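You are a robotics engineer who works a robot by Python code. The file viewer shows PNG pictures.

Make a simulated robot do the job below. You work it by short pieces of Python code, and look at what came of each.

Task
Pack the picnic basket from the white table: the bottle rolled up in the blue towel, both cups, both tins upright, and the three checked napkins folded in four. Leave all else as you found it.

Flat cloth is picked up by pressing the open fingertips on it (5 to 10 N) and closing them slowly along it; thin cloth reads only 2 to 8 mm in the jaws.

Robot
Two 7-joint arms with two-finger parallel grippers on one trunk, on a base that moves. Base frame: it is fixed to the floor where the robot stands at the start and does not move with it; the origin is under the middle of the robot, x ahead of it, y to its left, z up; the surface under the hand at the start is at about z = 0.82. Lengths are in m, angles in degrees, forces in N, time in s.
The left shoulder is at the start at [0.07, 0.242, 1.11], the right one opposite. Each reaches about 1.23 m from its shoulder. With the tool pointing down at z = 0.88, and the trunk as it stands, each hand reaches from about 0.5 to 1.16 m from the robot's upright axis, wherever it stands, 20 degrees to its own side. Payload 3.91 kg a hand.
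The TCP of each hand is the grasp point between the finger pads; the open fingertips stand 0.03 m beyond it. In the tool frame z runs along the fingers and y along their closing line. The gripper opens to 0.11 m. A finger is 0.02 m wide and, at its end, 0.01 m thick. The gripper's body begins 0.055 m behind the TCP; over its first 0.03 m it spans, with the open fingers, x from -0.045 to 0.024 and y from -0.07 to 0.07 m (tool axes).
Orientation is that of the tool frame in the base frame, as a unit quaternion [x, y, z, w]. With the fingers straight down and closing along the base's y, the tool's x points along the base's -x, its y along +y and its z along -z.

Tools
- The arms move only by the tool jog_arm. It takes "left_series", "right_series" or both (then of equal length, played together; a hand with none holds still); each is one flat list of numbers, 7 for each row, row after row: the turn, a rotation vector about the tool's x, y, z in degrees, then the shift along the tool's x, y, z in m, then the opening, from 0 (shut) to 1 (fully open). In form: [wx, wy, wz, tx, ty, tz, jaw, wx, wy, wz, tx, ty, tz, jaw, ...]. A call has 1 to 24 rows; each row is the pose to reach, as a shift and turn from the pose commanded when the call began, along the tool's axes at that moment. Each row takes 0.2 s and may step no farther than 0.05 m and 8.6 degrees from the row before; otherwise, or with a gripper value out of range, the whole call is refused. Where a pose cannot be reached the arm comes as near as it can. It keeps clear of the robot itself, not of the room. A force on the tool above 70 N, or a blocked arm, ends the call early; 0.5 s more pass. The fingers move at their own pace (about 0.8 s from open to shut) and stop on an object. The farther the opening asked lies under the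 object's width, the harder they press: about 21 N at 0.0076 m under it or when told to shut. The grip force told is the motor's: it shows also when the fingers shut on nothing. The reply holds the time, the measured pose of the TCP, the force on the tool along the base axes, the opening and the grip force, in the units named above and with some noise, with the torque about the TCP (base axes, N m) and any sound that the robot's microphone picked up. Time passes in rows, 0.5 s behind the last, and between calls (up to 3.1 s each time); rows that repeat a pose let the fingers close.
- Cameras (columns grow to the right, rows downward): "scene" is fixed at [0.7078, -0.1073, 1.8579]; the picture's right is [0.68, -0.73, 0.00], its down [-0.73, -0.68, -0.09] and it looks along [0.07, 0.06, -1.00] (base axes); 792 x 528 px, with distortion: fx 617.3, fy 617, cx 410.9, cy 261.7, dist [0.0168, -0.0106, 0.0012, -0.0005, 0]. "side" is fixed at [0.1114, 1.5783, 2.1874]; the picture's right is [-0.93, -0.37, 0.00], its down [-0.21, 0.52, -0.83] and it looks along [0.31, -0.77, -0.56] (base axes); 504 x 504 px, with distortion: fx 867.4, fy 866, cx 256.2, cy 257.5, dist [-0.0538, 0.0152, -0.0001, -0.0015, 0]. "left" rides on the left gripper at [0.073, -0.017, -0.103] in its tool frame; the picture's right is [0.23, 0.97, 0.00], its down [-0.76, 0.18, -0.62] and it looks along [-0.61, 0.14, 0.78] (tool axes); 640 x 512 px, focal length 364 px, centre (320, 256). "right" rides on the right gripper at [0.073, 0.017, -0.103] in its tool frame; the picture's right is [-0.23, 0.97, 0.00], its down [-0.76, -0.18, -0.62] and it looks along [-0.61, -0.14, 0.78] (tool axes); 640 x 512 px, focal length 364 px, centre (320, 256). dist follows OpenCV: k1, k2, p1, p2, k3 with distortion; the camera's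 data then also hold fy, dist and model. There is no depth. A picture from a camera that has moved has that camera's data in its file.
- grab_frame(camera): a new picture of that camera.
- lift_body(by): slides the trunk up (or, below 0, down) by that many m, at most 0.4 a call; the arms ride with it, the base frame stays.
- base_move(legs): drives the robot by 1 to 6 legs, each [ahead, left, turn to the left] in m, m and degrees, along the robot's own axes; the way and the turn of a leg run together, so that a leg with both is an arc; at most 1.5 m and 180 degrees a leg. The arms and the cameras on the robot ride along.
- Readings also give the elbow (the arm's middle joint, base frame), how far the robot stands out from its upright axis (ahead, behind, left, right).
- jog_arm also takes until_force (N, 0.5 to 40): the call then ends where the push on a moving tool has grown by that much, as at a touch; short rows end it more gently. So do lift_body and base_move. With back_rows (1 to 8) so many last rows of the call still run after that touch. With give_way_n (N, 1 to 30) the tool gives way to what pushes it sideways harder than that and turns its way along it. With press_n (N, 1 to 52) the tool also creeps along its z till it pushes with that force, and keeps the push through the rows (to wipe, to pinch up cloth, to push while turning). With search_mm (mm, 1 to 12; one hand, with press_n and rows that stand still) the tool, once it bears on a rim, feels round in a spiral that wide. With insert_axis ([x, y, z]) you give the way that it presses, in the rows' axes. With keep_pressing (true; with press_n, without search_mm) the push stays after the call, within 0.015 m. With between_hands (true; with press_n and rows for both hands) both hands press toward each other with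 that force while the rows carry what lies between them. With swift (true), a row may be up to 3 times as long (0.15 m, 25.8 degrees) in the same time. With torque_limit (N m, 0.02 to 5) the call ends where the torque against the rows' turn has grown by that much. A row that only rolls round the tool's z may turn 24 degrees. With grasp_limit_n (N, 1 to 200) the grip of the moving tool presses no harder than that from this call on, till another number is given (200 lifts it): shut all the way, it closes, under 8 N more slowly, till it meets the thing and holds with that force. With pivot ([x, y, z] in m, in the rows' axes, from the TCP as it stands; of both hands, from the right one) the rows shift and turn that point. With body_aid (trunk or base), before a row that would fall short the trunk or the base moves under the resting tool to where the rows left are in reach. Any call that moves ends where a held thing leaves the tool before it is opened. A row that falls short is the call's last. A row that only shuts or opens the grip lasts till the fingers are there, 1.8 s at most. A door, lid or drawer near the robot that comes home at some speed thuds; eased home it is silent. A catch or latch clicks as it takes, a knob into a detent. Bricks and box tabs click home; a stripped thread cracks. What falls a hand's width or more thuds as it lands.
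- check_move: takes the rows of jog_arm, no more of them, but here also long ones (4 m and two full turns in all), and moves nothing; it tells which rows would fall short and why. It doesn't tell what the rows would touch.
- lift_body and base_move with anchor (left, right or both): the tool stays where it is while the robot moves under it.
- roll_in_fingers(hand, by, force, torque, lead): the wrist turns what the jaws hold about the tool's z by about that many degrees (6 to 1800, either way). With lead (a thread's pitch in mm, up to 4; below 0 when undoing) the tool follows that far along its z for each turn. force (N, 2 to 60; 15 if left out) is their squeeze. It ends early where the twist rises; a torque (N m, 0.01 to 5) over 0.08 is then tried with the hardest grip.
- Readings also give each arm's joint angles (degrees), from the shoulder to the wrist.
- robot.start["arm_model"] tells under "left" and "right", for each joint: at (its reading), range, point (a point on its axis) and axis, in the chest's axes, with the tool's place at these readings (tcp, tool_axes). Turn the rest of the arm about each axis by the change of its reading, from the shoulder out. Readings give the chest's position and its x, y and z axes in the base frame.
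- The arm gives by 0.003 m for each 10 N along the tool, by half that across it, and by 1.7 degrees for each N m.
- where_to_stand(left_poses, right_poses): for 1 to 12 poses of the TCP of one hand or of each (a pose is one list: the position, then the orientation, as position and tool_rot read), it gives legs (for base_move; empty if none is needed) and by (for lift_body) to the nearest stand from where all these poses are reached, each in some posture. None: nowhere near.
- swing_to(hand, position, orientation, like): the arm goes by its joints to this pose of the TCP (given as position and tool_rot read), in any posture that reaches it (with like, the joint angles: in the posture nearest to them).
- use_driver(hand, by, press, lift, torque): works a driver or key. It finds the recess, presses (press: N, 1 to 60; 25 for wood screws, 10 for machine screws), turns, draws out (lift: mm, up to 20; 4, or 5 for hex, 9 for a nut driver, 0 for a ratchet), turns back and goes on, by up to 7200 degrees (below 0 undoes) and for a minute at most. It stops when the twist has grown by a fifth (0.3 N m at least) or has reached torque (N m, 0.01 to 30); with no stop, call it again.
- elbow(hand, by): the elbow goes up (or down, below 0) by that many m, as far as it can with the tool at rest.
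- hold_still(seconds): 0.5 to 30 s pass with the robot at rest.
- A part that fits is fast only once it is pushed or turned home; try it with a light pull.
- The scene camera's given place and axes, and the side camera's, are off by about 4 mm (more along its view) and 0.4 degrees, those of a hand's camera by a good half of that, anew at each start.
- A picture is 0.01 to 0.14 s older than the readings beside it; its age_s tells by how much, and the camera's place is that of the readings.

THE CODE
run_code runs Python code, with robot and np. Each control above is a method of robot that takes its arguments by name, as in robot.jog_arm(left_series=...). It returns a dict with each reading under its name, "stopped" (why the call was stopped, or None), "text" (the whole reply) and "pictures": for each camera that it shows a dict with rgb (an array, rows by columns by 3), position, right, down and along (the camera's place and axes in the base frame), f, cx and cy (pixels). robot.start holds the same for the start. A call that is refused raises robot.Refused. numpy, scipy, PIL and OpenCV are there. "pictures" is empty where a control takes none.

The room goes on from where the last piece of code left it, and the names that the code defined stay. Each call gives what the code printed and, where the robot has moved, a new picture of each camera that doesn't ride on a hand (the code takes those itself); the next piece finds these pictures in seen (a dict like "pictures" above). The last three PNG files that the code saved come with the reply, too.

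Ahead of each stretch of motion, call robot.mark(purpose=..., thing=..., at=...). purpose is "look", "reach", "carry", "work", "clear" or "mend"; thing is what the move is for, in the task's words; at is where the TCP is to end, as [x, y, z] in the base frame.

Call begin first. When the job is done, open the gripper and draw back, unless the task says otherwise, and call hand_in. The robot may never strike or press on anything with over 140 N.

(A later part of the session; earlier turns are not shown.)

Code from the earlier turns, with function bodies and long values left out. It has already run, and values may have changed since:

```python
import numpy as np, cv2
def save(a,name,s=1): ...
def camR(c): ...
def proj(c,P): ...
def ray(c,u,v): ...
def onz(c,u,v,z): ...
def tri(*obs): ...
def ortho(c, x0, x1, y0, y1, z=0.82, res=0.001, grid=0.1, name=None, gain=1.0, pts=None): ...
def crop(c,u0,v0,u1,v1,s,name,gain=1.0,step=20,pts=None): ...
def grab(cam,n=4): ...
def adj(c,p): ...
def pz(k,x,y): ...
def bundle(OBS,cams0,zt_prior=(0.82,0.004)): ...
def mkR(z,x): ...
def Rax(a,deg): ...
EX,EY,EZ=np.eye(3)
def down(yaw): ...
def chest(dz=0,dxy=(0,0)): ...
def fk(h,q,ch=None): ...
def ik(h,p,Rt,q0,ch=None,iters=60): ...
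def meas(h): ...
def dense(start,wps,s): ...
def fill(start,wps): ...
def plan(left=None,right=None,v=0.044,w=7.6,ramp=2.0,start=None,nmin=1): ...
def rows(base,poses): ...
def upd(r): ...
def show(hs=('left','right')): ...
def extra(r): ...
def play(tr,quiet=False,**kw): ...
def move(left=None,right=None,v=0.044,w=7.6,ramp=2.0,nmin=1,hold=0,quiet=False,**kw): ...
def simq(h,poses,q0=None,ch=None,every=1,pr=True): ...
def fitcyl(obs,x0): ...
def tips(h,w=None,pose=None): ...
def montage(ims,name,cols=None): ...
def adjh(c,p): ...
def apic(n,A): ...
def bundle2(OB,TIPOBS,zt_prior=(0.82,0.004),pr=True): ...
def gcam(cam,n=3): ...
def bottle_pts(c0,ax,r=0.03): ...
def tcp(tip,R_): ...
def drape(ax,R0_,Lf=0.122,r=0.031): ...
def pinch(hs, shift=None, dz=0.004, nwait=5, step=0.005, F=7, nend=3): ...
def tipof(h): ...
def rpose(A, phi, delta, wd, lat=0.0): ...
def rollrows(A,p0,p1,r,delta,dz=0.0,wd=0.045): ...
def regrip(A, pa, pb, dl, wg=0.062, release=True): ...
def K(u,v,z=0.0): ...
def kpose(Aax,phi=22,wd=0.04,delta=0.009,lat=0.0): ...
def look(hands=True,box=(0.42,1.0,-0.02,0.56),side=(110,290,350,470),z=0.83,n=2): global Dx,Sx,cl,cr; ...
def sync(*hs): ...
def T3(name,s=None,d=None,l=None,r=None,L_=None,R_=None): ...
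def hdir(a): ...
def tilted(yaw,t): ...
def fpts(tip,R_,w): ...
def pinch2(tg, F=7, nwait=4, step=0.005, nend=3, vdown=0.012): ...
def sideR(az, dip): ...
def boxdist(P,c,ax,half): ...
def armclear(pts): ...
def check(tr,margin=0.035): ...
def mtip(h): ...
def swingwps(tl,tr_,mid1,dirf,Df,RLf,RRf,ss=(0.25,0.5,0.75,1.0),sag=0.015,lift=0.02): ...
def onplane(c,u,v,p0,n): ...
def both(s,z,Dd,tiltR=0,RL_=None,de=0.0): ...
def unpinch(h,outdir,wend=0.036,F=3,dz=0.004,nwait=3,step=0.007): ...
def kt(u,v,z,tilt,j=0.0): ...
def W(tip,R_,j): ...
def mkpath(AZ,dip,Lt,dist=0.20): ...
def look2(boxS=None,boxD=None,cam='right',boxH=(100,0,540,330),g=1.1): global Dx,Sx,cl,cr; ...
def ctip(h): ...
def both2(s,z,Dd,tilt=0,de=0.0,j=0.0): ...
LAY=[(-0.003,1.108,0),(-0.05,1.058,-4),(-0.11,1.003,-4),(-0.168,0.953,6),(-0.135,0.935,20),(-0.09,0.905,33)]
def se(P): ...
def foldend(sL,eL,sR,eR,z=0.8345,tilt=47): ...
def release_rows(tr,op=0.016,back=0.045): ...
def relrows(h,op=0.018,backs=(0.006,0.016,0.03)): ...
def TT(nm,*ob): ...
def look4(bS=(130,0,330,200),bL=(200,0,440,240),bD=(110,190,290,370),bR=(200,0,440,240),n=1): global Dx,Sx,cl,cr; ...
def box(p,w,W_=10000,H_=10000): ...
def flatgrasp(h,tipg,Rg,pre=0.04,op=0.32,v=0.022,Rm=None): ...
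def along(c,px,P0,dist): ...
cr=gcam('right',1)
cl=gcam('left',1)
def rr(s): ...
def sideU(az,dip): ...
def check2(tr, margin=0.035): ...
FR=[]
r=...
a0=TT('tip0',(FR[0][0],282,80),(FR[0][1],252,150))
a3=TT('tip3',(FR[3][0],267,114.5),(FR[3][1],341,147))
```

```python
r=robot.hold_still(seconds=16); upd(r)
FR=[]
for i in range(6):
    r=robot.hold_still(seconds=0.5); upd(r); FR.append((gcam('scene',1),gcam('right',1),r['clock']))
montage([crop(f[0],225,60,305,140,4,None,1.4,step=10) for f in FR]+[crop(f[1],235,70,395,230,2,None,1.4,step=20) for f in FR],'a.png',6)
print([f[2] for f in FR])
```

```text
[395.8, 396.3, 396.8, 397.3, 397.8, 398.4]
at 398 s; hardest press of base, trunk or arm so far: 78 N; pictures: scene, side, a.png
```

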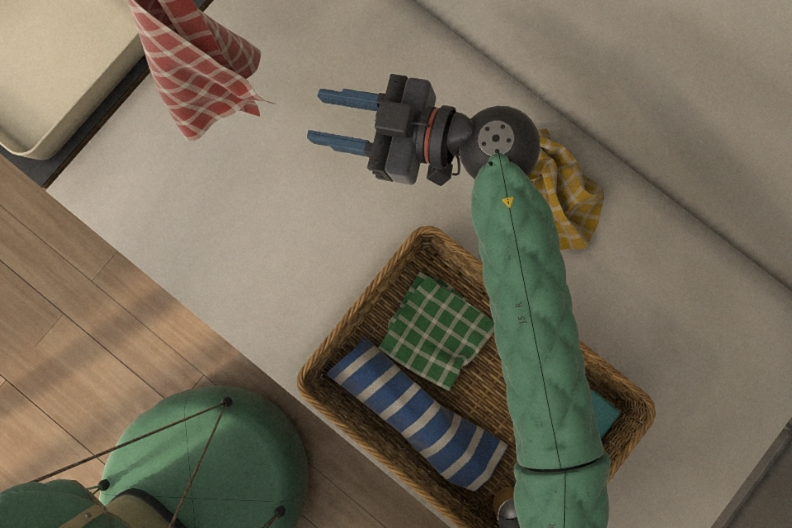

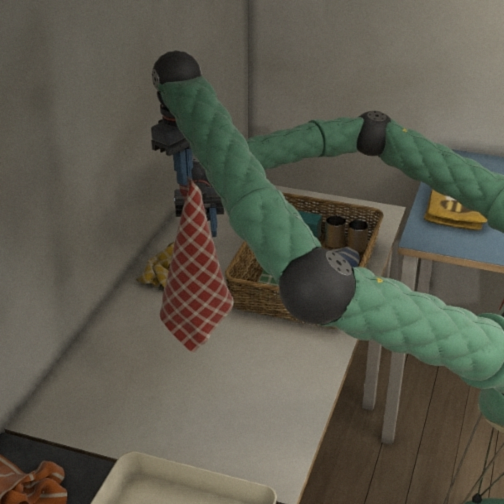

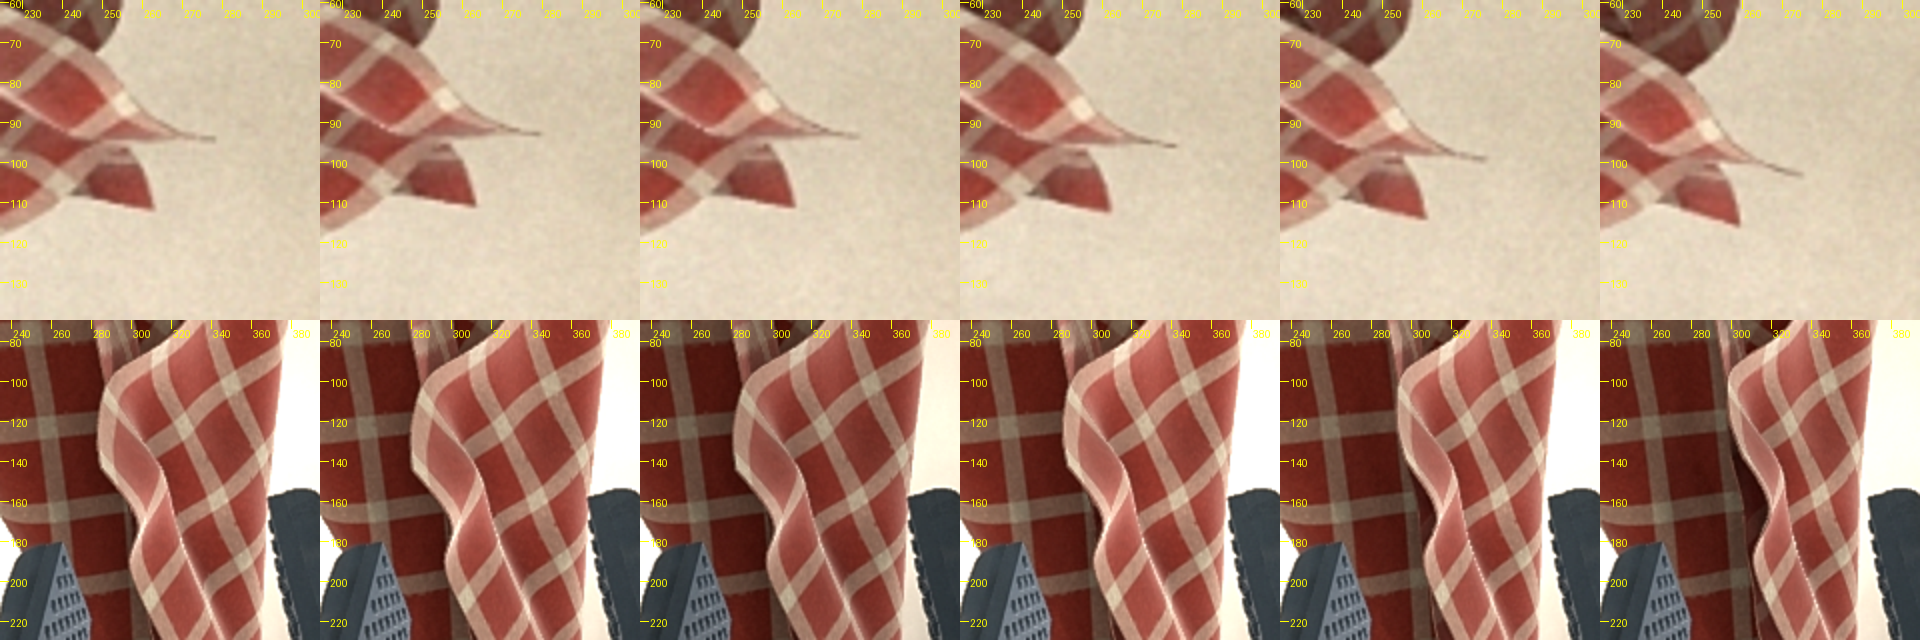

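```python
Rg=sideU(118,30); tipg=np.array([0.7865,0.2145,1.1410])
tr=flatgrasp('right',tipg,Rg,pre=0.04,op=0.35,v=0.022)
check(tr)
robot.mark(purpose='reach',thing='red checked napkin',at=list(map(float,tcp(tipg,Rg))))
r=play(tr)
look4(bS=(200,50,300,150),bL=(210,30,330,150),bD=(140,190,290,340),bR=(220,40,420,240))
```

```text
10 rows; every row is in reach  [right: clear 0.158 from table at row 1, lowest elbow 1.19, end q[ 108.   16. -103.   76.  -14.   63.  103.]]
t=401.0 rows=10 stopped=None :: right joints allow a turn about the tool's z of: [100.0, -300.0] | hardest press of base, trunk or arm so far: 78 N | stops so far: 1
 right: p[0.7989 0.1915 1.156 ] dcmd[-1.6319  0.3171  1.5416]mm dR0.7 F[0.3, 0.4, 0.5] T[-0.02, -0.01, -0.04] w0.0019 g21.3 q[108.9, 16.7, -102.7, 77.7, -13.4, 62.4, 102.8] el[0.572, -0.363, 1.272]
at 401 s; hardest press of base, trunk or arm so far: 78 N; pictures: scene, side, a.png, b.png
```

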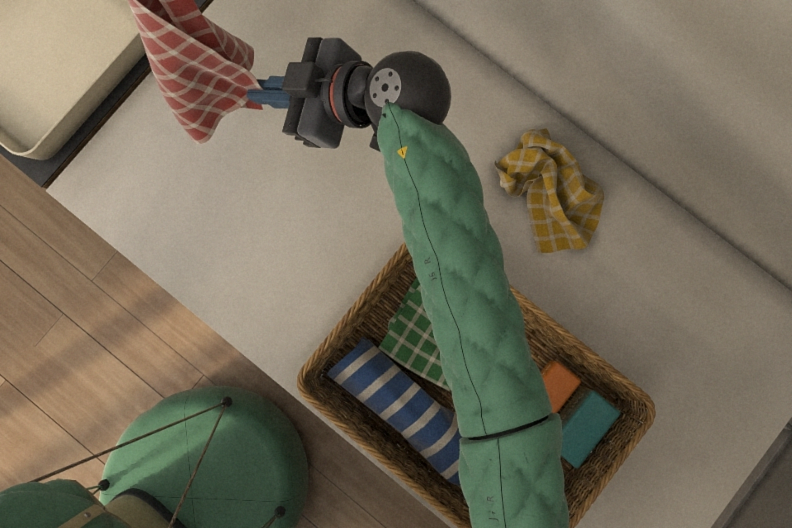

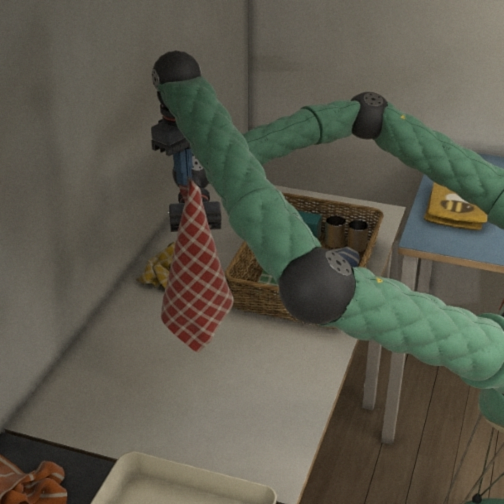

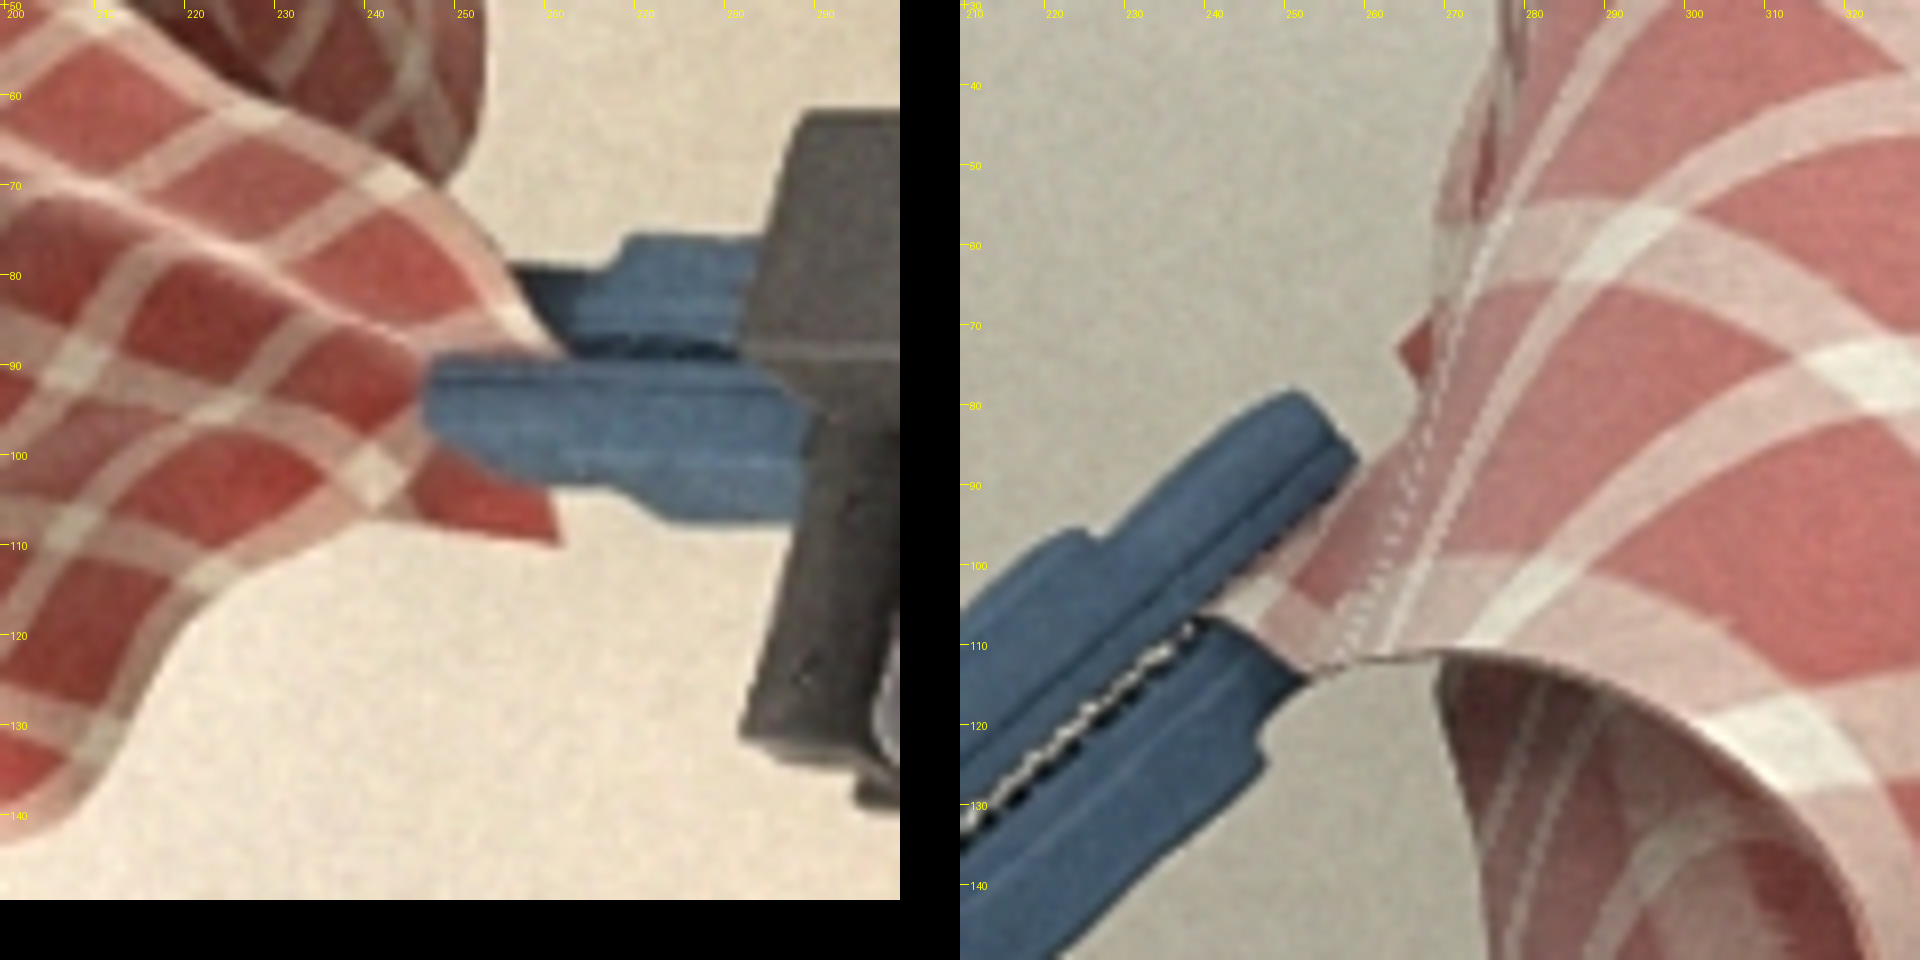

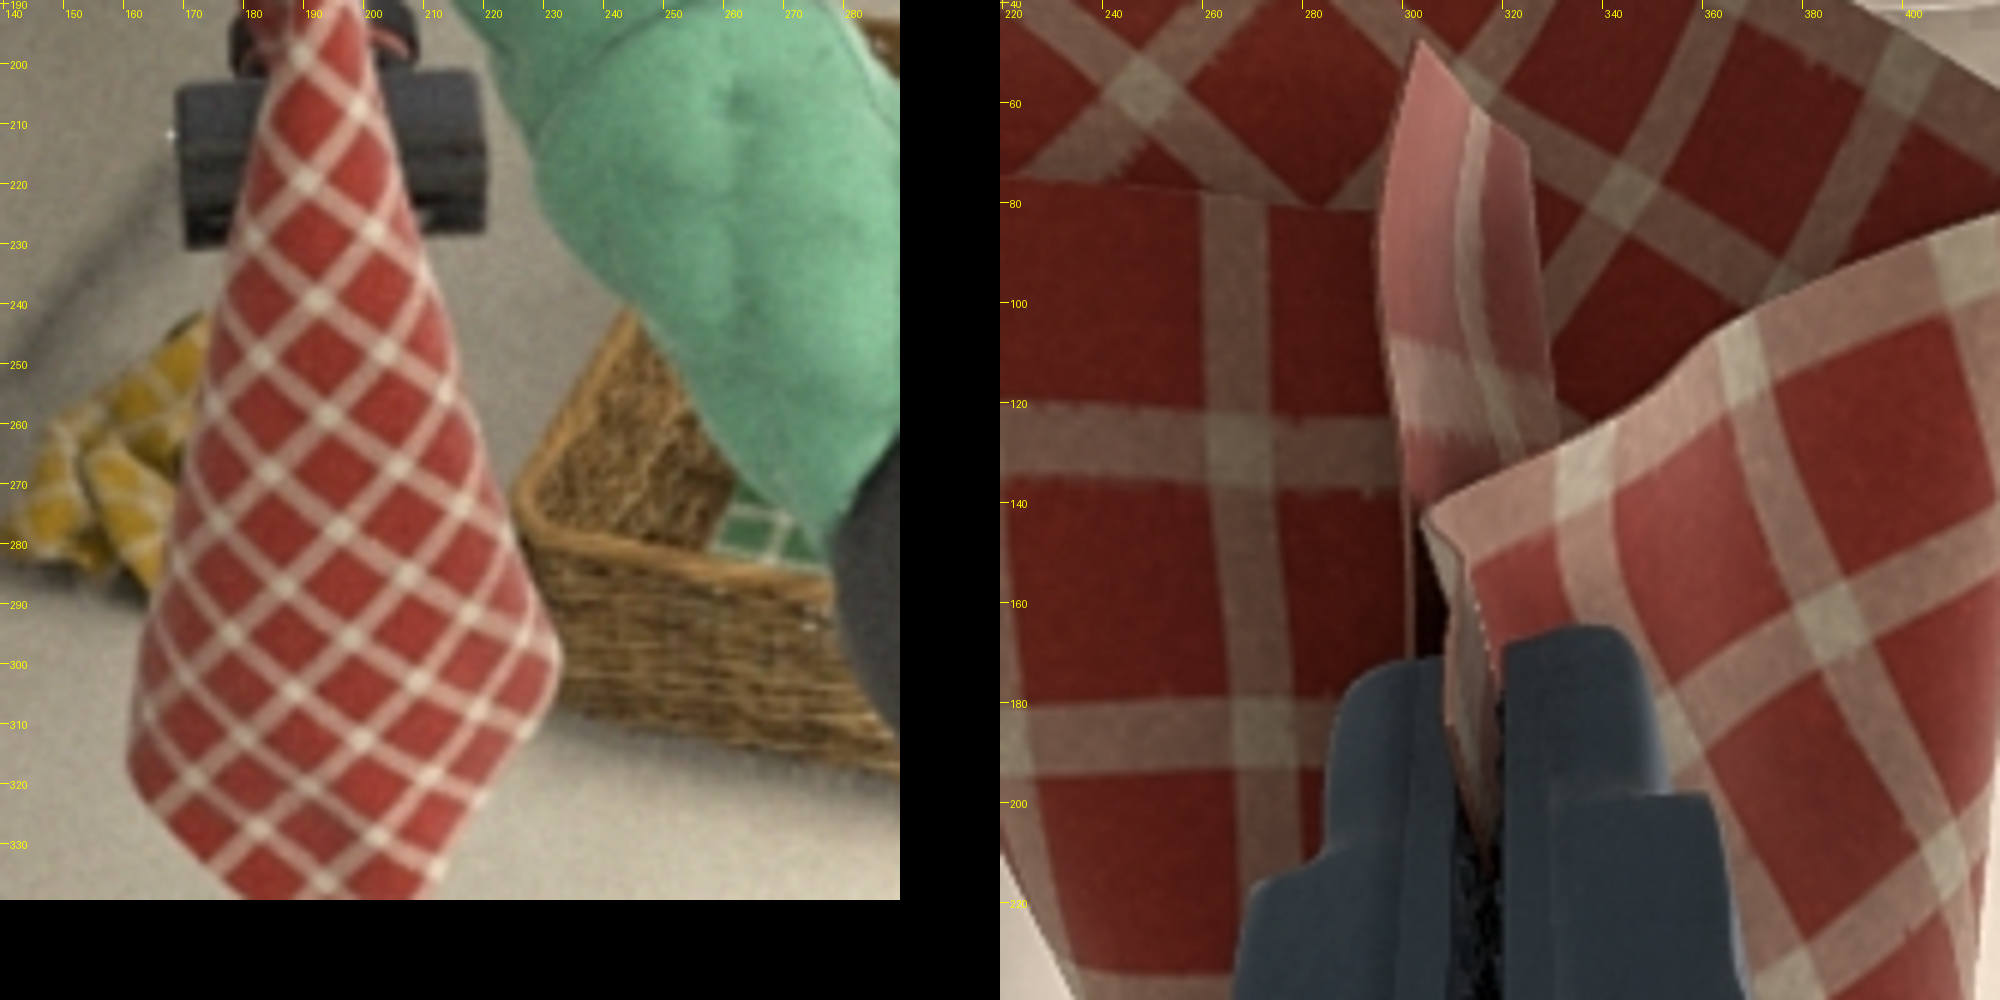

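```python
MA=15; m_=hdir(MA); e_=hdir(MA+90); mid=np.array([0.775,0.24,0.0])
RLf=down(MA+90); RRf=down(MA+90)
wl,wr=swingwps(ctip('left'),ctip('right'),mid+EZ*1.125+m_*0.01,e_,0.255,RLf,RRf,sag=0.010,lift=0.035)
for a,b in zip(wl,wr): print(a[0]+a[1].apply([0,0,.03]),b[0]+b[1].apply([0,0,.03]))
tr=plan(left=wl,right=wr,ramp=3)
check(tr); simq('left',tr['left'],every=5); simq('right',tr['right'],every=5)
robot.mark(purpose='work',thing='red checked napkin',at=list(map(float,tr['right'][-1][0])))
r=play(tr)
look(True,box=(0.55,1.0,0.0,0.45),side=(120,230,290,420),z=1.0,n=1)
```

```text
[0.7748 0.2995 1.3391] [0.7976 0.1811 1.1474]
[0.7655 0.329  1.2943] [0.8059 0.1532 1.1505]
[0.7575 0.352  1.2207] [0.8128 0.1316 1.1412]
[0.7517 0.3657 1.125 ] [0.8177 0.1194 1.125 ]
20 rows; every row is in reach  [left: clear 0.158 from table at row 0, lowest elbow 1.36, end q[ 137.   51. -129.   99.  -63.   87.  -37.]] [right: clear 0.159 from table at row 0, lowest elbow 1.27, end q[ 132.    3. -129.   77.  -38.   74.  125.]]
0 [0.786 0.266 1.39 ] e0.0000 [ 132.   37. -105.   77.  -59.  110. -157.] el [0.42 0.54 1.4 ] wr [0.79 0.26 1.58]
5 [0.775 0.301 1.367] e0.0000 [ 135.   41. -110.   81.  -58.  107. -127.] el [0.39 0.57 1.4 ] wr [0.78 0.3  1.56]
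10 [0.764 0.335 1.31 ] e0.0000 [ 137.   45. -117.   87.  -58.  101.  -92.] el [0.36 0.61 1.39] wr [0.77 0.34 1.5 ]
15 [0.755 0.359 1.214] e0.0000 [ 138.   49. -125.   96.  -61.   92.  -56.] el [0.34 0.64 1.37] wr [0.76 0.36 1.4 ]
19 [0.752 0.366 1.155] e0.0000 [ 137.   51. -129.   99.  -63.   87.  -37.] el [0.34 0.65 1.36] wr [0.75 0.37 1.34]
0 [0.801 0.19  1.155] e0.0000 [ 109.   16. -103.   76.  -14.   63.  103.] el [ 0.58 -0.35  1.27] wr [0.88 0.05 1.25]
5 [0.807 0.161 1.169] e0.0000 [ 117.   15. -110.   76.  -20.   66.  110.] el [ 0.55 -0.35  1.34] wr [0.87 0.04 1.31]
10 [0.813 0.135 1.176] e0.0000 [ 125.   12. -118.   76.  -27.   70.  116.] el [ 0.52 -0.32  1.4 ] wr [0.85 0.06 1.35]
15 [0.817 0.122 1.165] e0.0000 [ 130.    7. -126.   77.  -35.   73.  122.] el [ 0.5  -0.27  1.44] wr [0.83 0.09 1.35]
19 [0.818 0.119 1.155] e0.0000 [ 132.    3. -129.   77.  -38.   74.  125.] el [ 0.49 -0.24  1.46] wr [0.82 0.12 1.34]
t=405.7 rows=20 stopped=None :: left joints allow a turn about the tool's z of: [140.0, -210.0] | right joints allow a turn about the tool's z of: [60.0, -310.0] | hardest press of base, trunk or arm so far: 78 N | stops so far: 1
 left: p[0.751  0.3666 1.154 ] dcmd[-0.6598  0.8563 -1.    ]mm dR0.4 F[0.1, 0.5, -0.6] T[-0.07, 0.02, 0.0] w0.0019 g21.3 q[135.9, 52.4, -125.4, 100.8, -64.7, 88.7, -35.5] el[0.331, 0.653, 1.347]
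 right: p[0.8163 0.1201 1.1567] dcmd[-1.3587  0.6674  1.7   ]mm dR0.3 F[-0.2, 0.2, -0.5] T[-0.02, -0.02, 0.01] w0.0019 g21.1 q[132.0, 5.2, -126.2, 78.7, -41.4, 74.5, 127.9] el[0.487, -0.261, 1.454]
at 407 s; hardest press of base, trunk or arm so far: 78 N; pictures: scene, side, a.png, b.png
```

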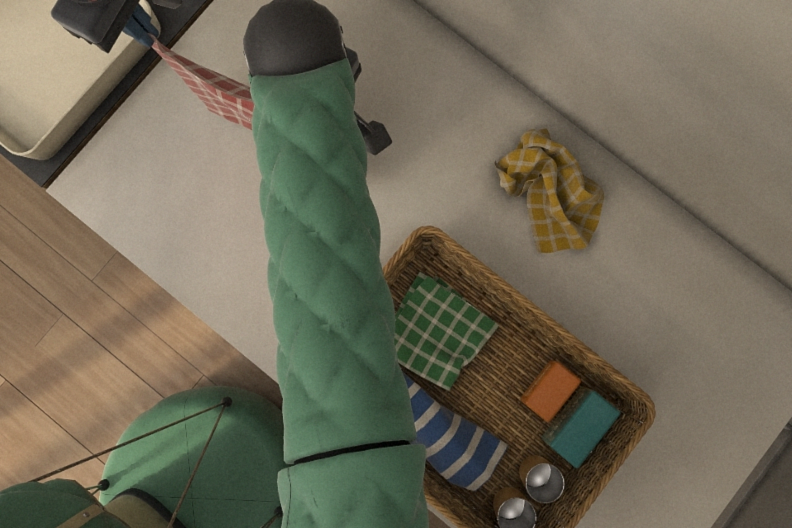

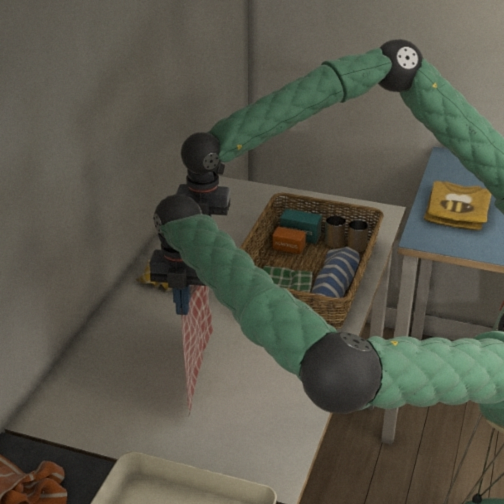

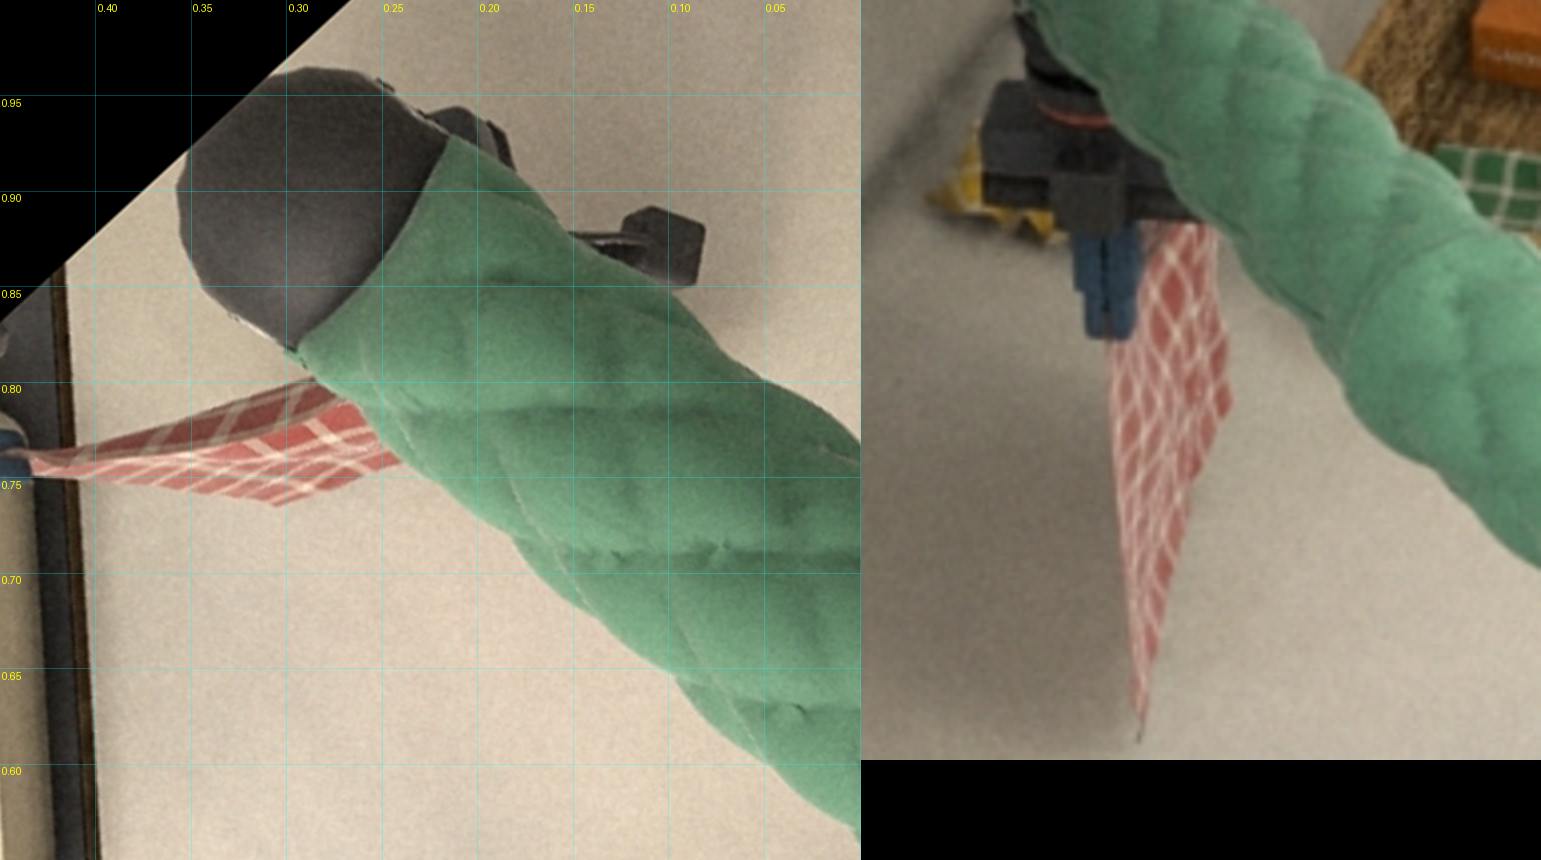

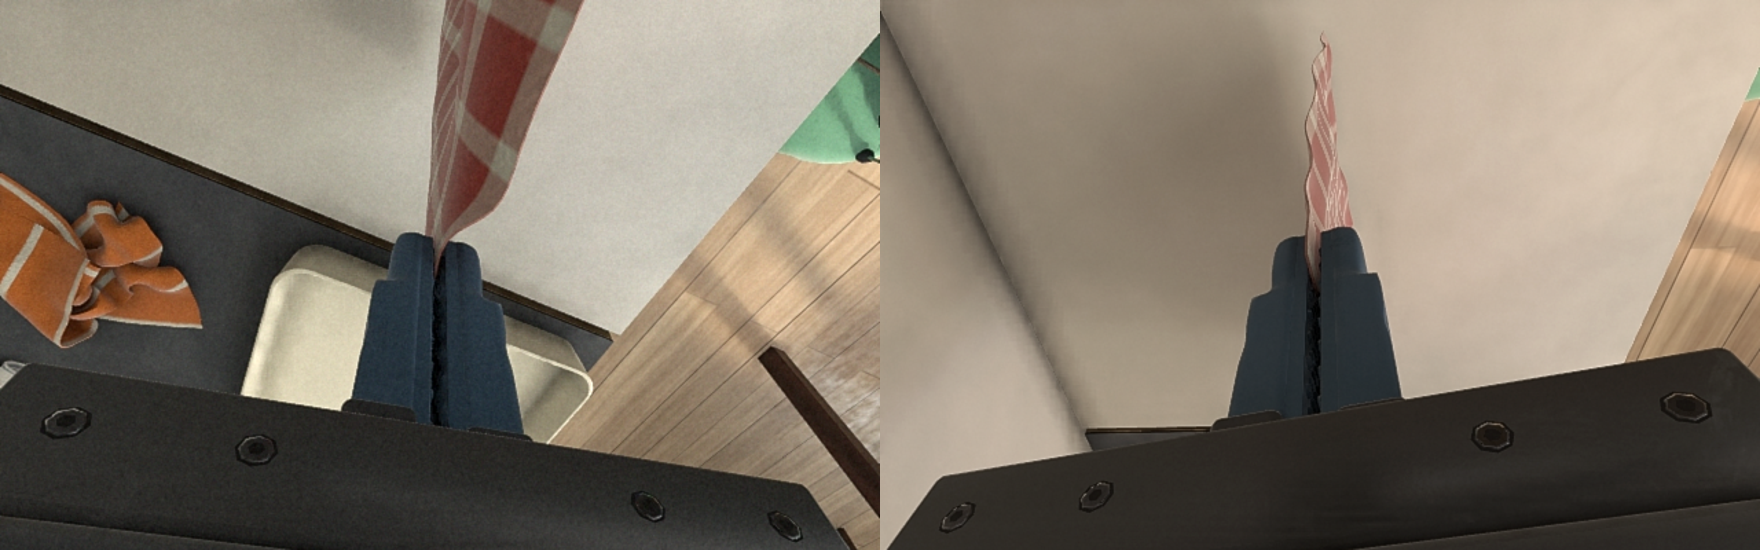

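```python
ww=[both2(s,z,0.259,t) for s,z,t in LAY]
tr=plan(left=[a for a,b in ww],right=[b for a,b in ww],v=0.028,w=6)
check(tr)
robot.mark(purpose='work',thing='red checked napkin',at=list(map(float,tr['right'][-1][0])))
r=play(tr)
look(True,box=(0.55,0.95,0.02,0.44),side=(150,290,320,460),n=2)
```

```text
16 rows; every row is in reach  [left: clear 0.151 from tray at row 15, lowest elbow 1.25, end q[ 119.   52. -131.  102.  -49.   89.  -39.]] [right: clear 0.151 from basket at row 15, lowest elbow 1.32, end q[ 115.    3. -131.   80.  -32.   86.  126.]]
t=410.7 rows=16 stopped=None :: left joints allow a turn about the tool's z of: [140.0, -210.0] | right joints allow a turn about the tool's z of: [50.0, -320.0] | hardest press of base, trunk or arm so far: 78 N | stops so far: 1
 left: p[0.6694 0.3481 0.9293] dcmd[-0.932   2.0774 -0.8601]mm dR0.4 F[0.0, 0.5, -0.5] T[-0.05, 0.01, 0.06] w0.0019 g21.2 q[114.5, 55.6, -123.7, 104.0, -52.9, 92.9, -35.1] el[0.379, 0.671, 1.227]
 right: p[0.7366 0.0966 0.9316] dcmd[-0.7662  0.7522  1.4399]mm dR0.5 F[0.3, -0.1, 0.5] T[0.03, 0.04, -0.04] w0.0019 g20.7 q[114.4, 4.9, -127.3, 81.6, -34.7, 86.6, 128.9] el[0.572, -0.259, 1.312]
at 411 s; hardest press of base, trunk or arm so far: 78 N; pictures: scene, side, a.png, b.png
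```

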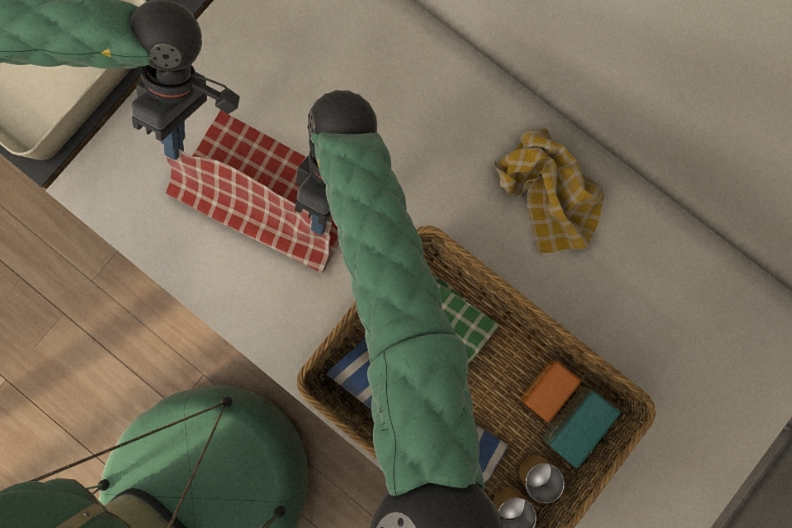

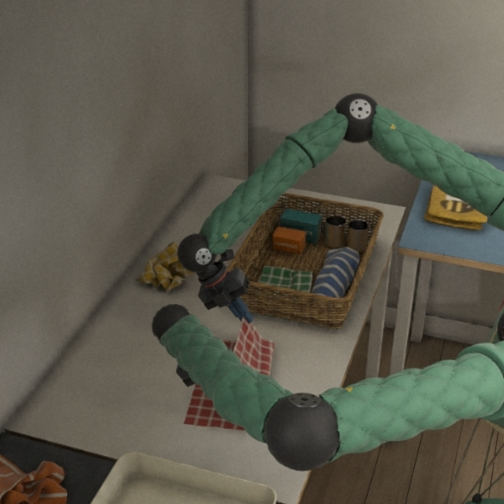

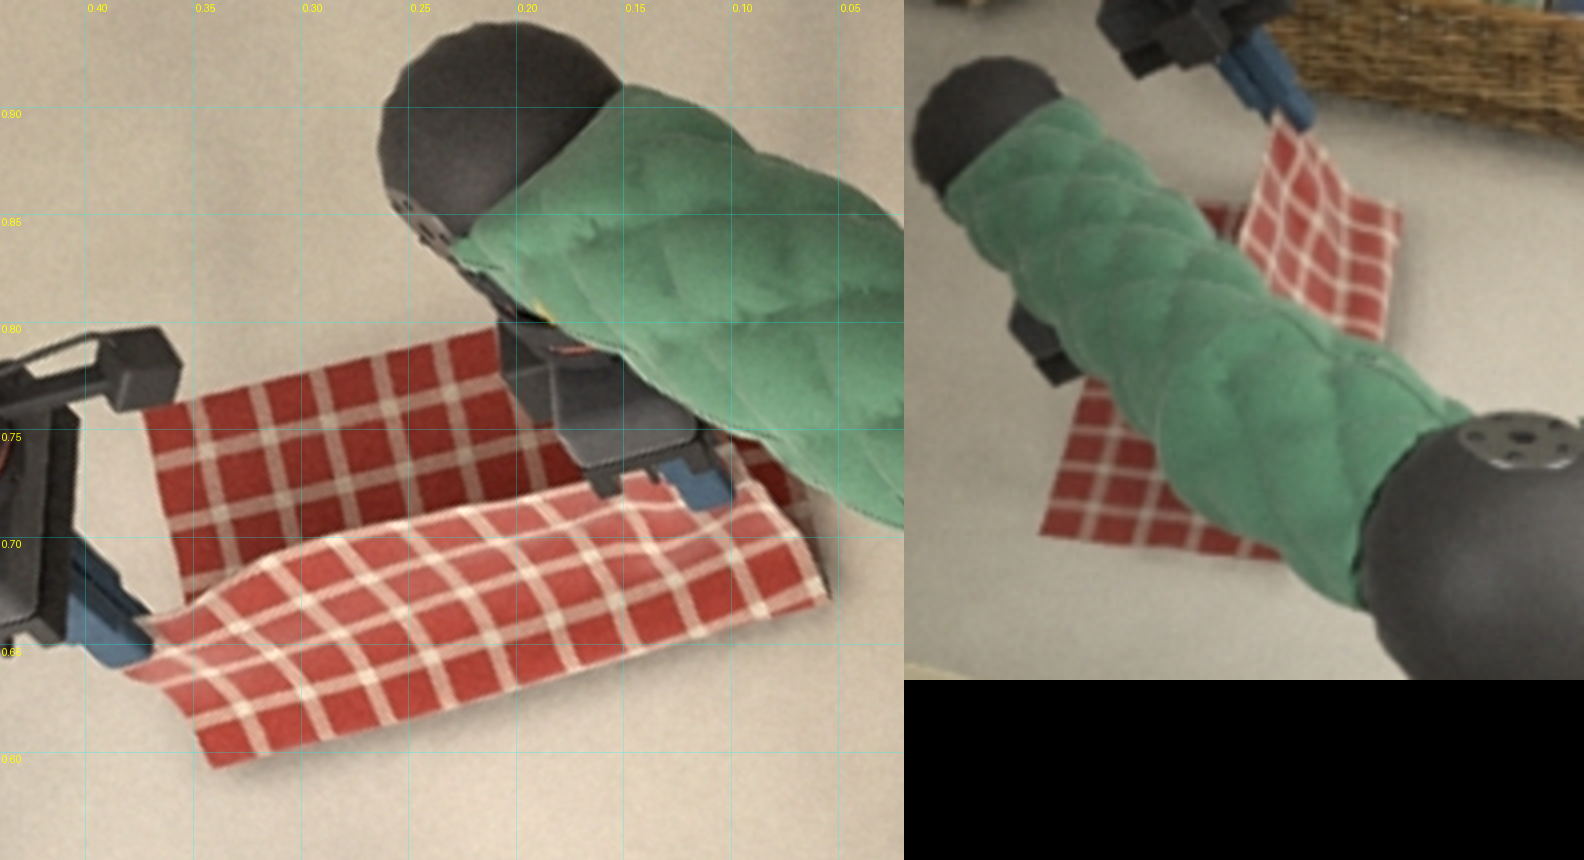

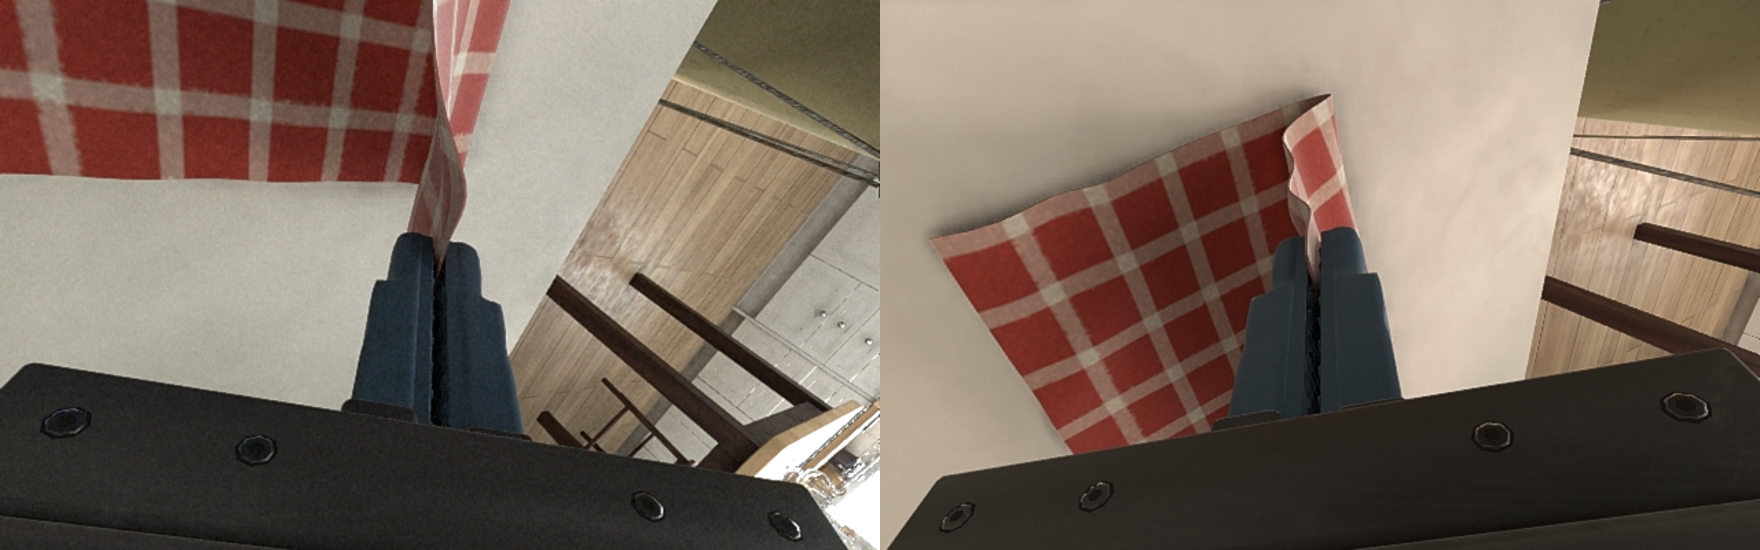

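```python
Sx=gcam('scene',4); Dx=gcam('side',4)
montage([crop(Sx,190,95,250,155,12,None,1.5,step=10),crop(Dx,170,395,230,440,12,None,1.5,step=10)],'a.png')
zc=0.8225
for px in [(36.5,173),(327,68),(138,329),(97,156),(152,137),(207,113),(251,94)]: print('r',px,se(onz(cr,*px,zc)))
for px in [(0,126),(45,128),(125,130),(187,132),(300,133)]: print('l',px,se(onz(cl,*px,zc)))
print('scene',se(onz(Sx,220.3,111.5,zc)),'side',se(onz(Dx,183.7,423.5,zc)))
print(se(mtip('left')),se(mtip('right')))
```

```text
r (36.5, 173) [ 0.0064 -0.1559  0.8225]
r (327, 68) [-0.154  -0.151   0.8225]
r (138, 329) [ 0.0156 -0.0521  0.8225]
r (97, 156) [-0.0192 -0.1531  0.8225]
r (152, 137) [-0.046  -0.1518  0.8225]
r (207, 113) [-0.0767 -0.1526  0.8225]
r (251, 94) [-0.1034 -0.1532  0.8225]
l (0, 126) [0.0117 0.1387 0.8225]
l (45, 128) [-0.003   0.1396  0.8225]
l (125, 130) [-0.0339  0.1406  0.8225]
l (187, 132) [-0.063   0.1418  0.8225]
l (300, 133) [-0.133   0.1429  0.8225]
scene [0.0178 0.135  0.8225] side [0.0196 0.1404 0.8225]
[-0.0903  0.1319  0.9041] [-0.0904 -0.1284  0.9063]
at 411 s; hardest press of base, trunk or arm so far: 78 N; pictures: a.png
```

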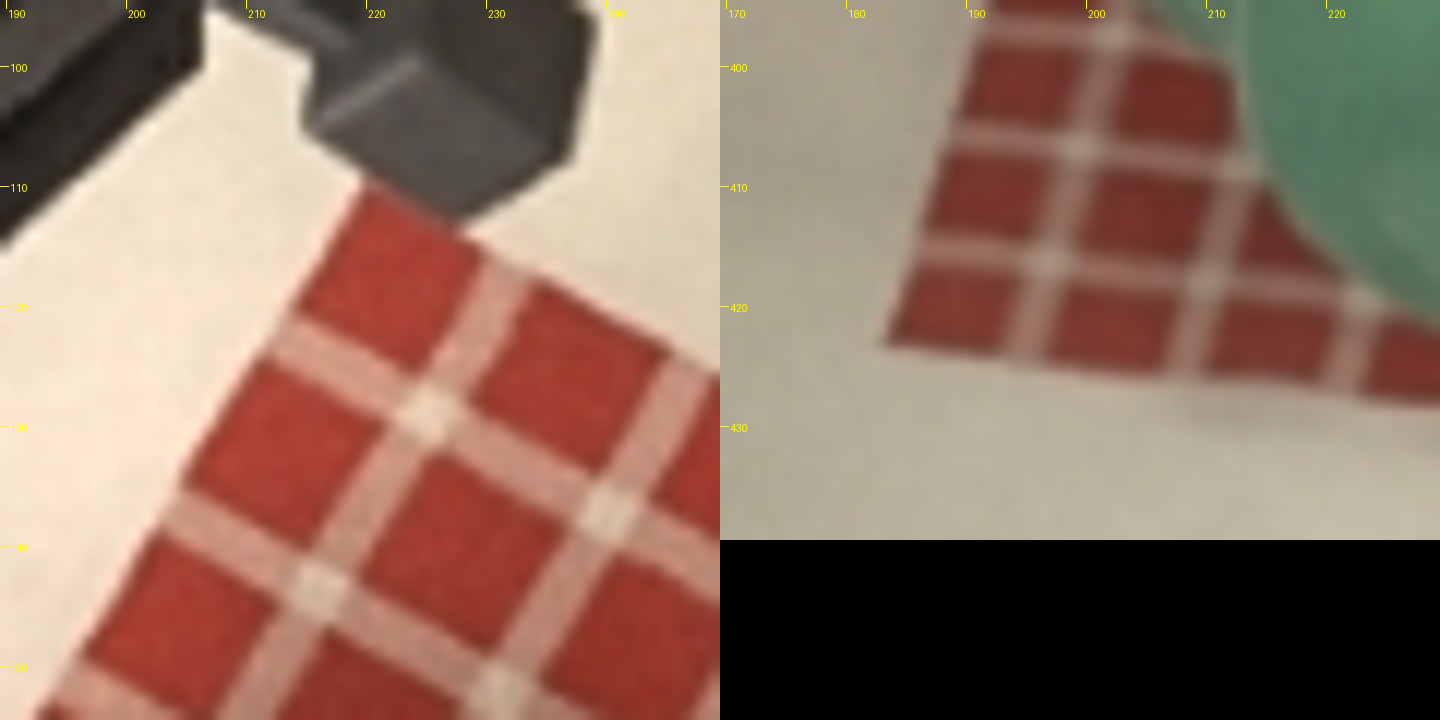

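```python
def foldarc(sL,eL,sR,eR,tilt=45,z=0.8345):
    out={}
    for h,s1,e1,R0 in(('left',sL,eL,RLf),('right',sR,eR,RRf)):
        s0,e0,z0=se(ctip(h)); sf=s1-0.122; wp=[]
        for ang,f,t in((47,0.55,39),(24,0.85,43)):
            s=sf+0.118*np.cos(np.radians(ang)); zz=0.822+0.118*np.sin(np.radians(ang))
            if s>s0+0.01: wp.append(W(mid+m_*s+e_*(e0+(e1-e0)*f)+EZ*min(zz,z0),Rax(e_,t)*R0,0.0))
        wp.append(W(mid+m_*s1+e_*e1+EZ*z,Rax(e_,tilt)*R0,0.0)); out[h]=wp
    return out
fe=foldarc(-0.003,0.1255,-0.0135,-0.1355)
for h in fe: print(h,[se(w[0]+w[1].apply([0,0,.03])) for w in fe[h]])
tr=release_rows(plan(**fe,v=0.02,w=6),back=0.04)
check(tr)
cam=tr['right'][8][0]+tr['right'][8][1].apply([0.073,0.017,-0.103]); print('cam',cam)
robot.mark(purpose='work',thing='red checked napkin',at=list(map(float,fe['right'][-1][0])))
r=play(tr)
look(True,box=(0.55,0.95,0.02,0.44),side=(150,290,320,460),n=2)
```

```text
left [array([-0.0445,  0.1273,  0.905 ]), array([-0.0172,  0.1261,  0.87  ]), array([-0.003 ,  0.1255,  0.8345])]
right [array([-0.055 , -0.1328,  0.905 ]), array([-0.0277, -0.1346,  0.87  ]), array([-0.0135, -0.1355,  0.8345])]
17 rows; every row is in reach  [left: clear 0.058 from table at row 8, lowest elbow 1.17, end q[ 104.   43. -123.   77.  -44.  104.  -49.]] [right: clear 0.058 from table at row 8, lowest elbow 1.18, end q[ 100.   -6. -130.   47.  -32.  109.  118.]]
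cam [0.8952 0.0563 0.9406]
t=414.8 rows=17 stopped=None :: left joints allow a turn about the tool's z of: [130.0, -230.0] | right joints allow a turn about the tool's z of: [60.0, -290.0] | hardest press of base, trunk or arm so far: 78 N | stops so far: 1
 left: p[0.7819 0.3742 0.8888] dcmd[-0.0672  2.406  -0.8543]mm dR0.2 F[0.2, 1.1, -0.5] T[-0.1, 0.07, 0.11] w0.0158 g0.0 q[105.5, 44.7, -123.8, 79.4, -44.6, 103.4, -47.9] el[0.467, 0.601, 1.196]
 right: p[0.8384 0.1186 0.8913] dcmd[-0.9768  1.6302  1.6457]mm dR0.4 F[0.1, 0.0, 0.9] T[0.02, 0.01, -0.04] w0.0158 g0.1 q[101.9, -5.0, -128.3, 51.2, -32.5, 107.8, 119.3] el[0.599, -0.166, 1.195]
at 415 s; hardest press of base, trunk or arm so far: 78 N; pictures: scene, side, a.png, b.png
```

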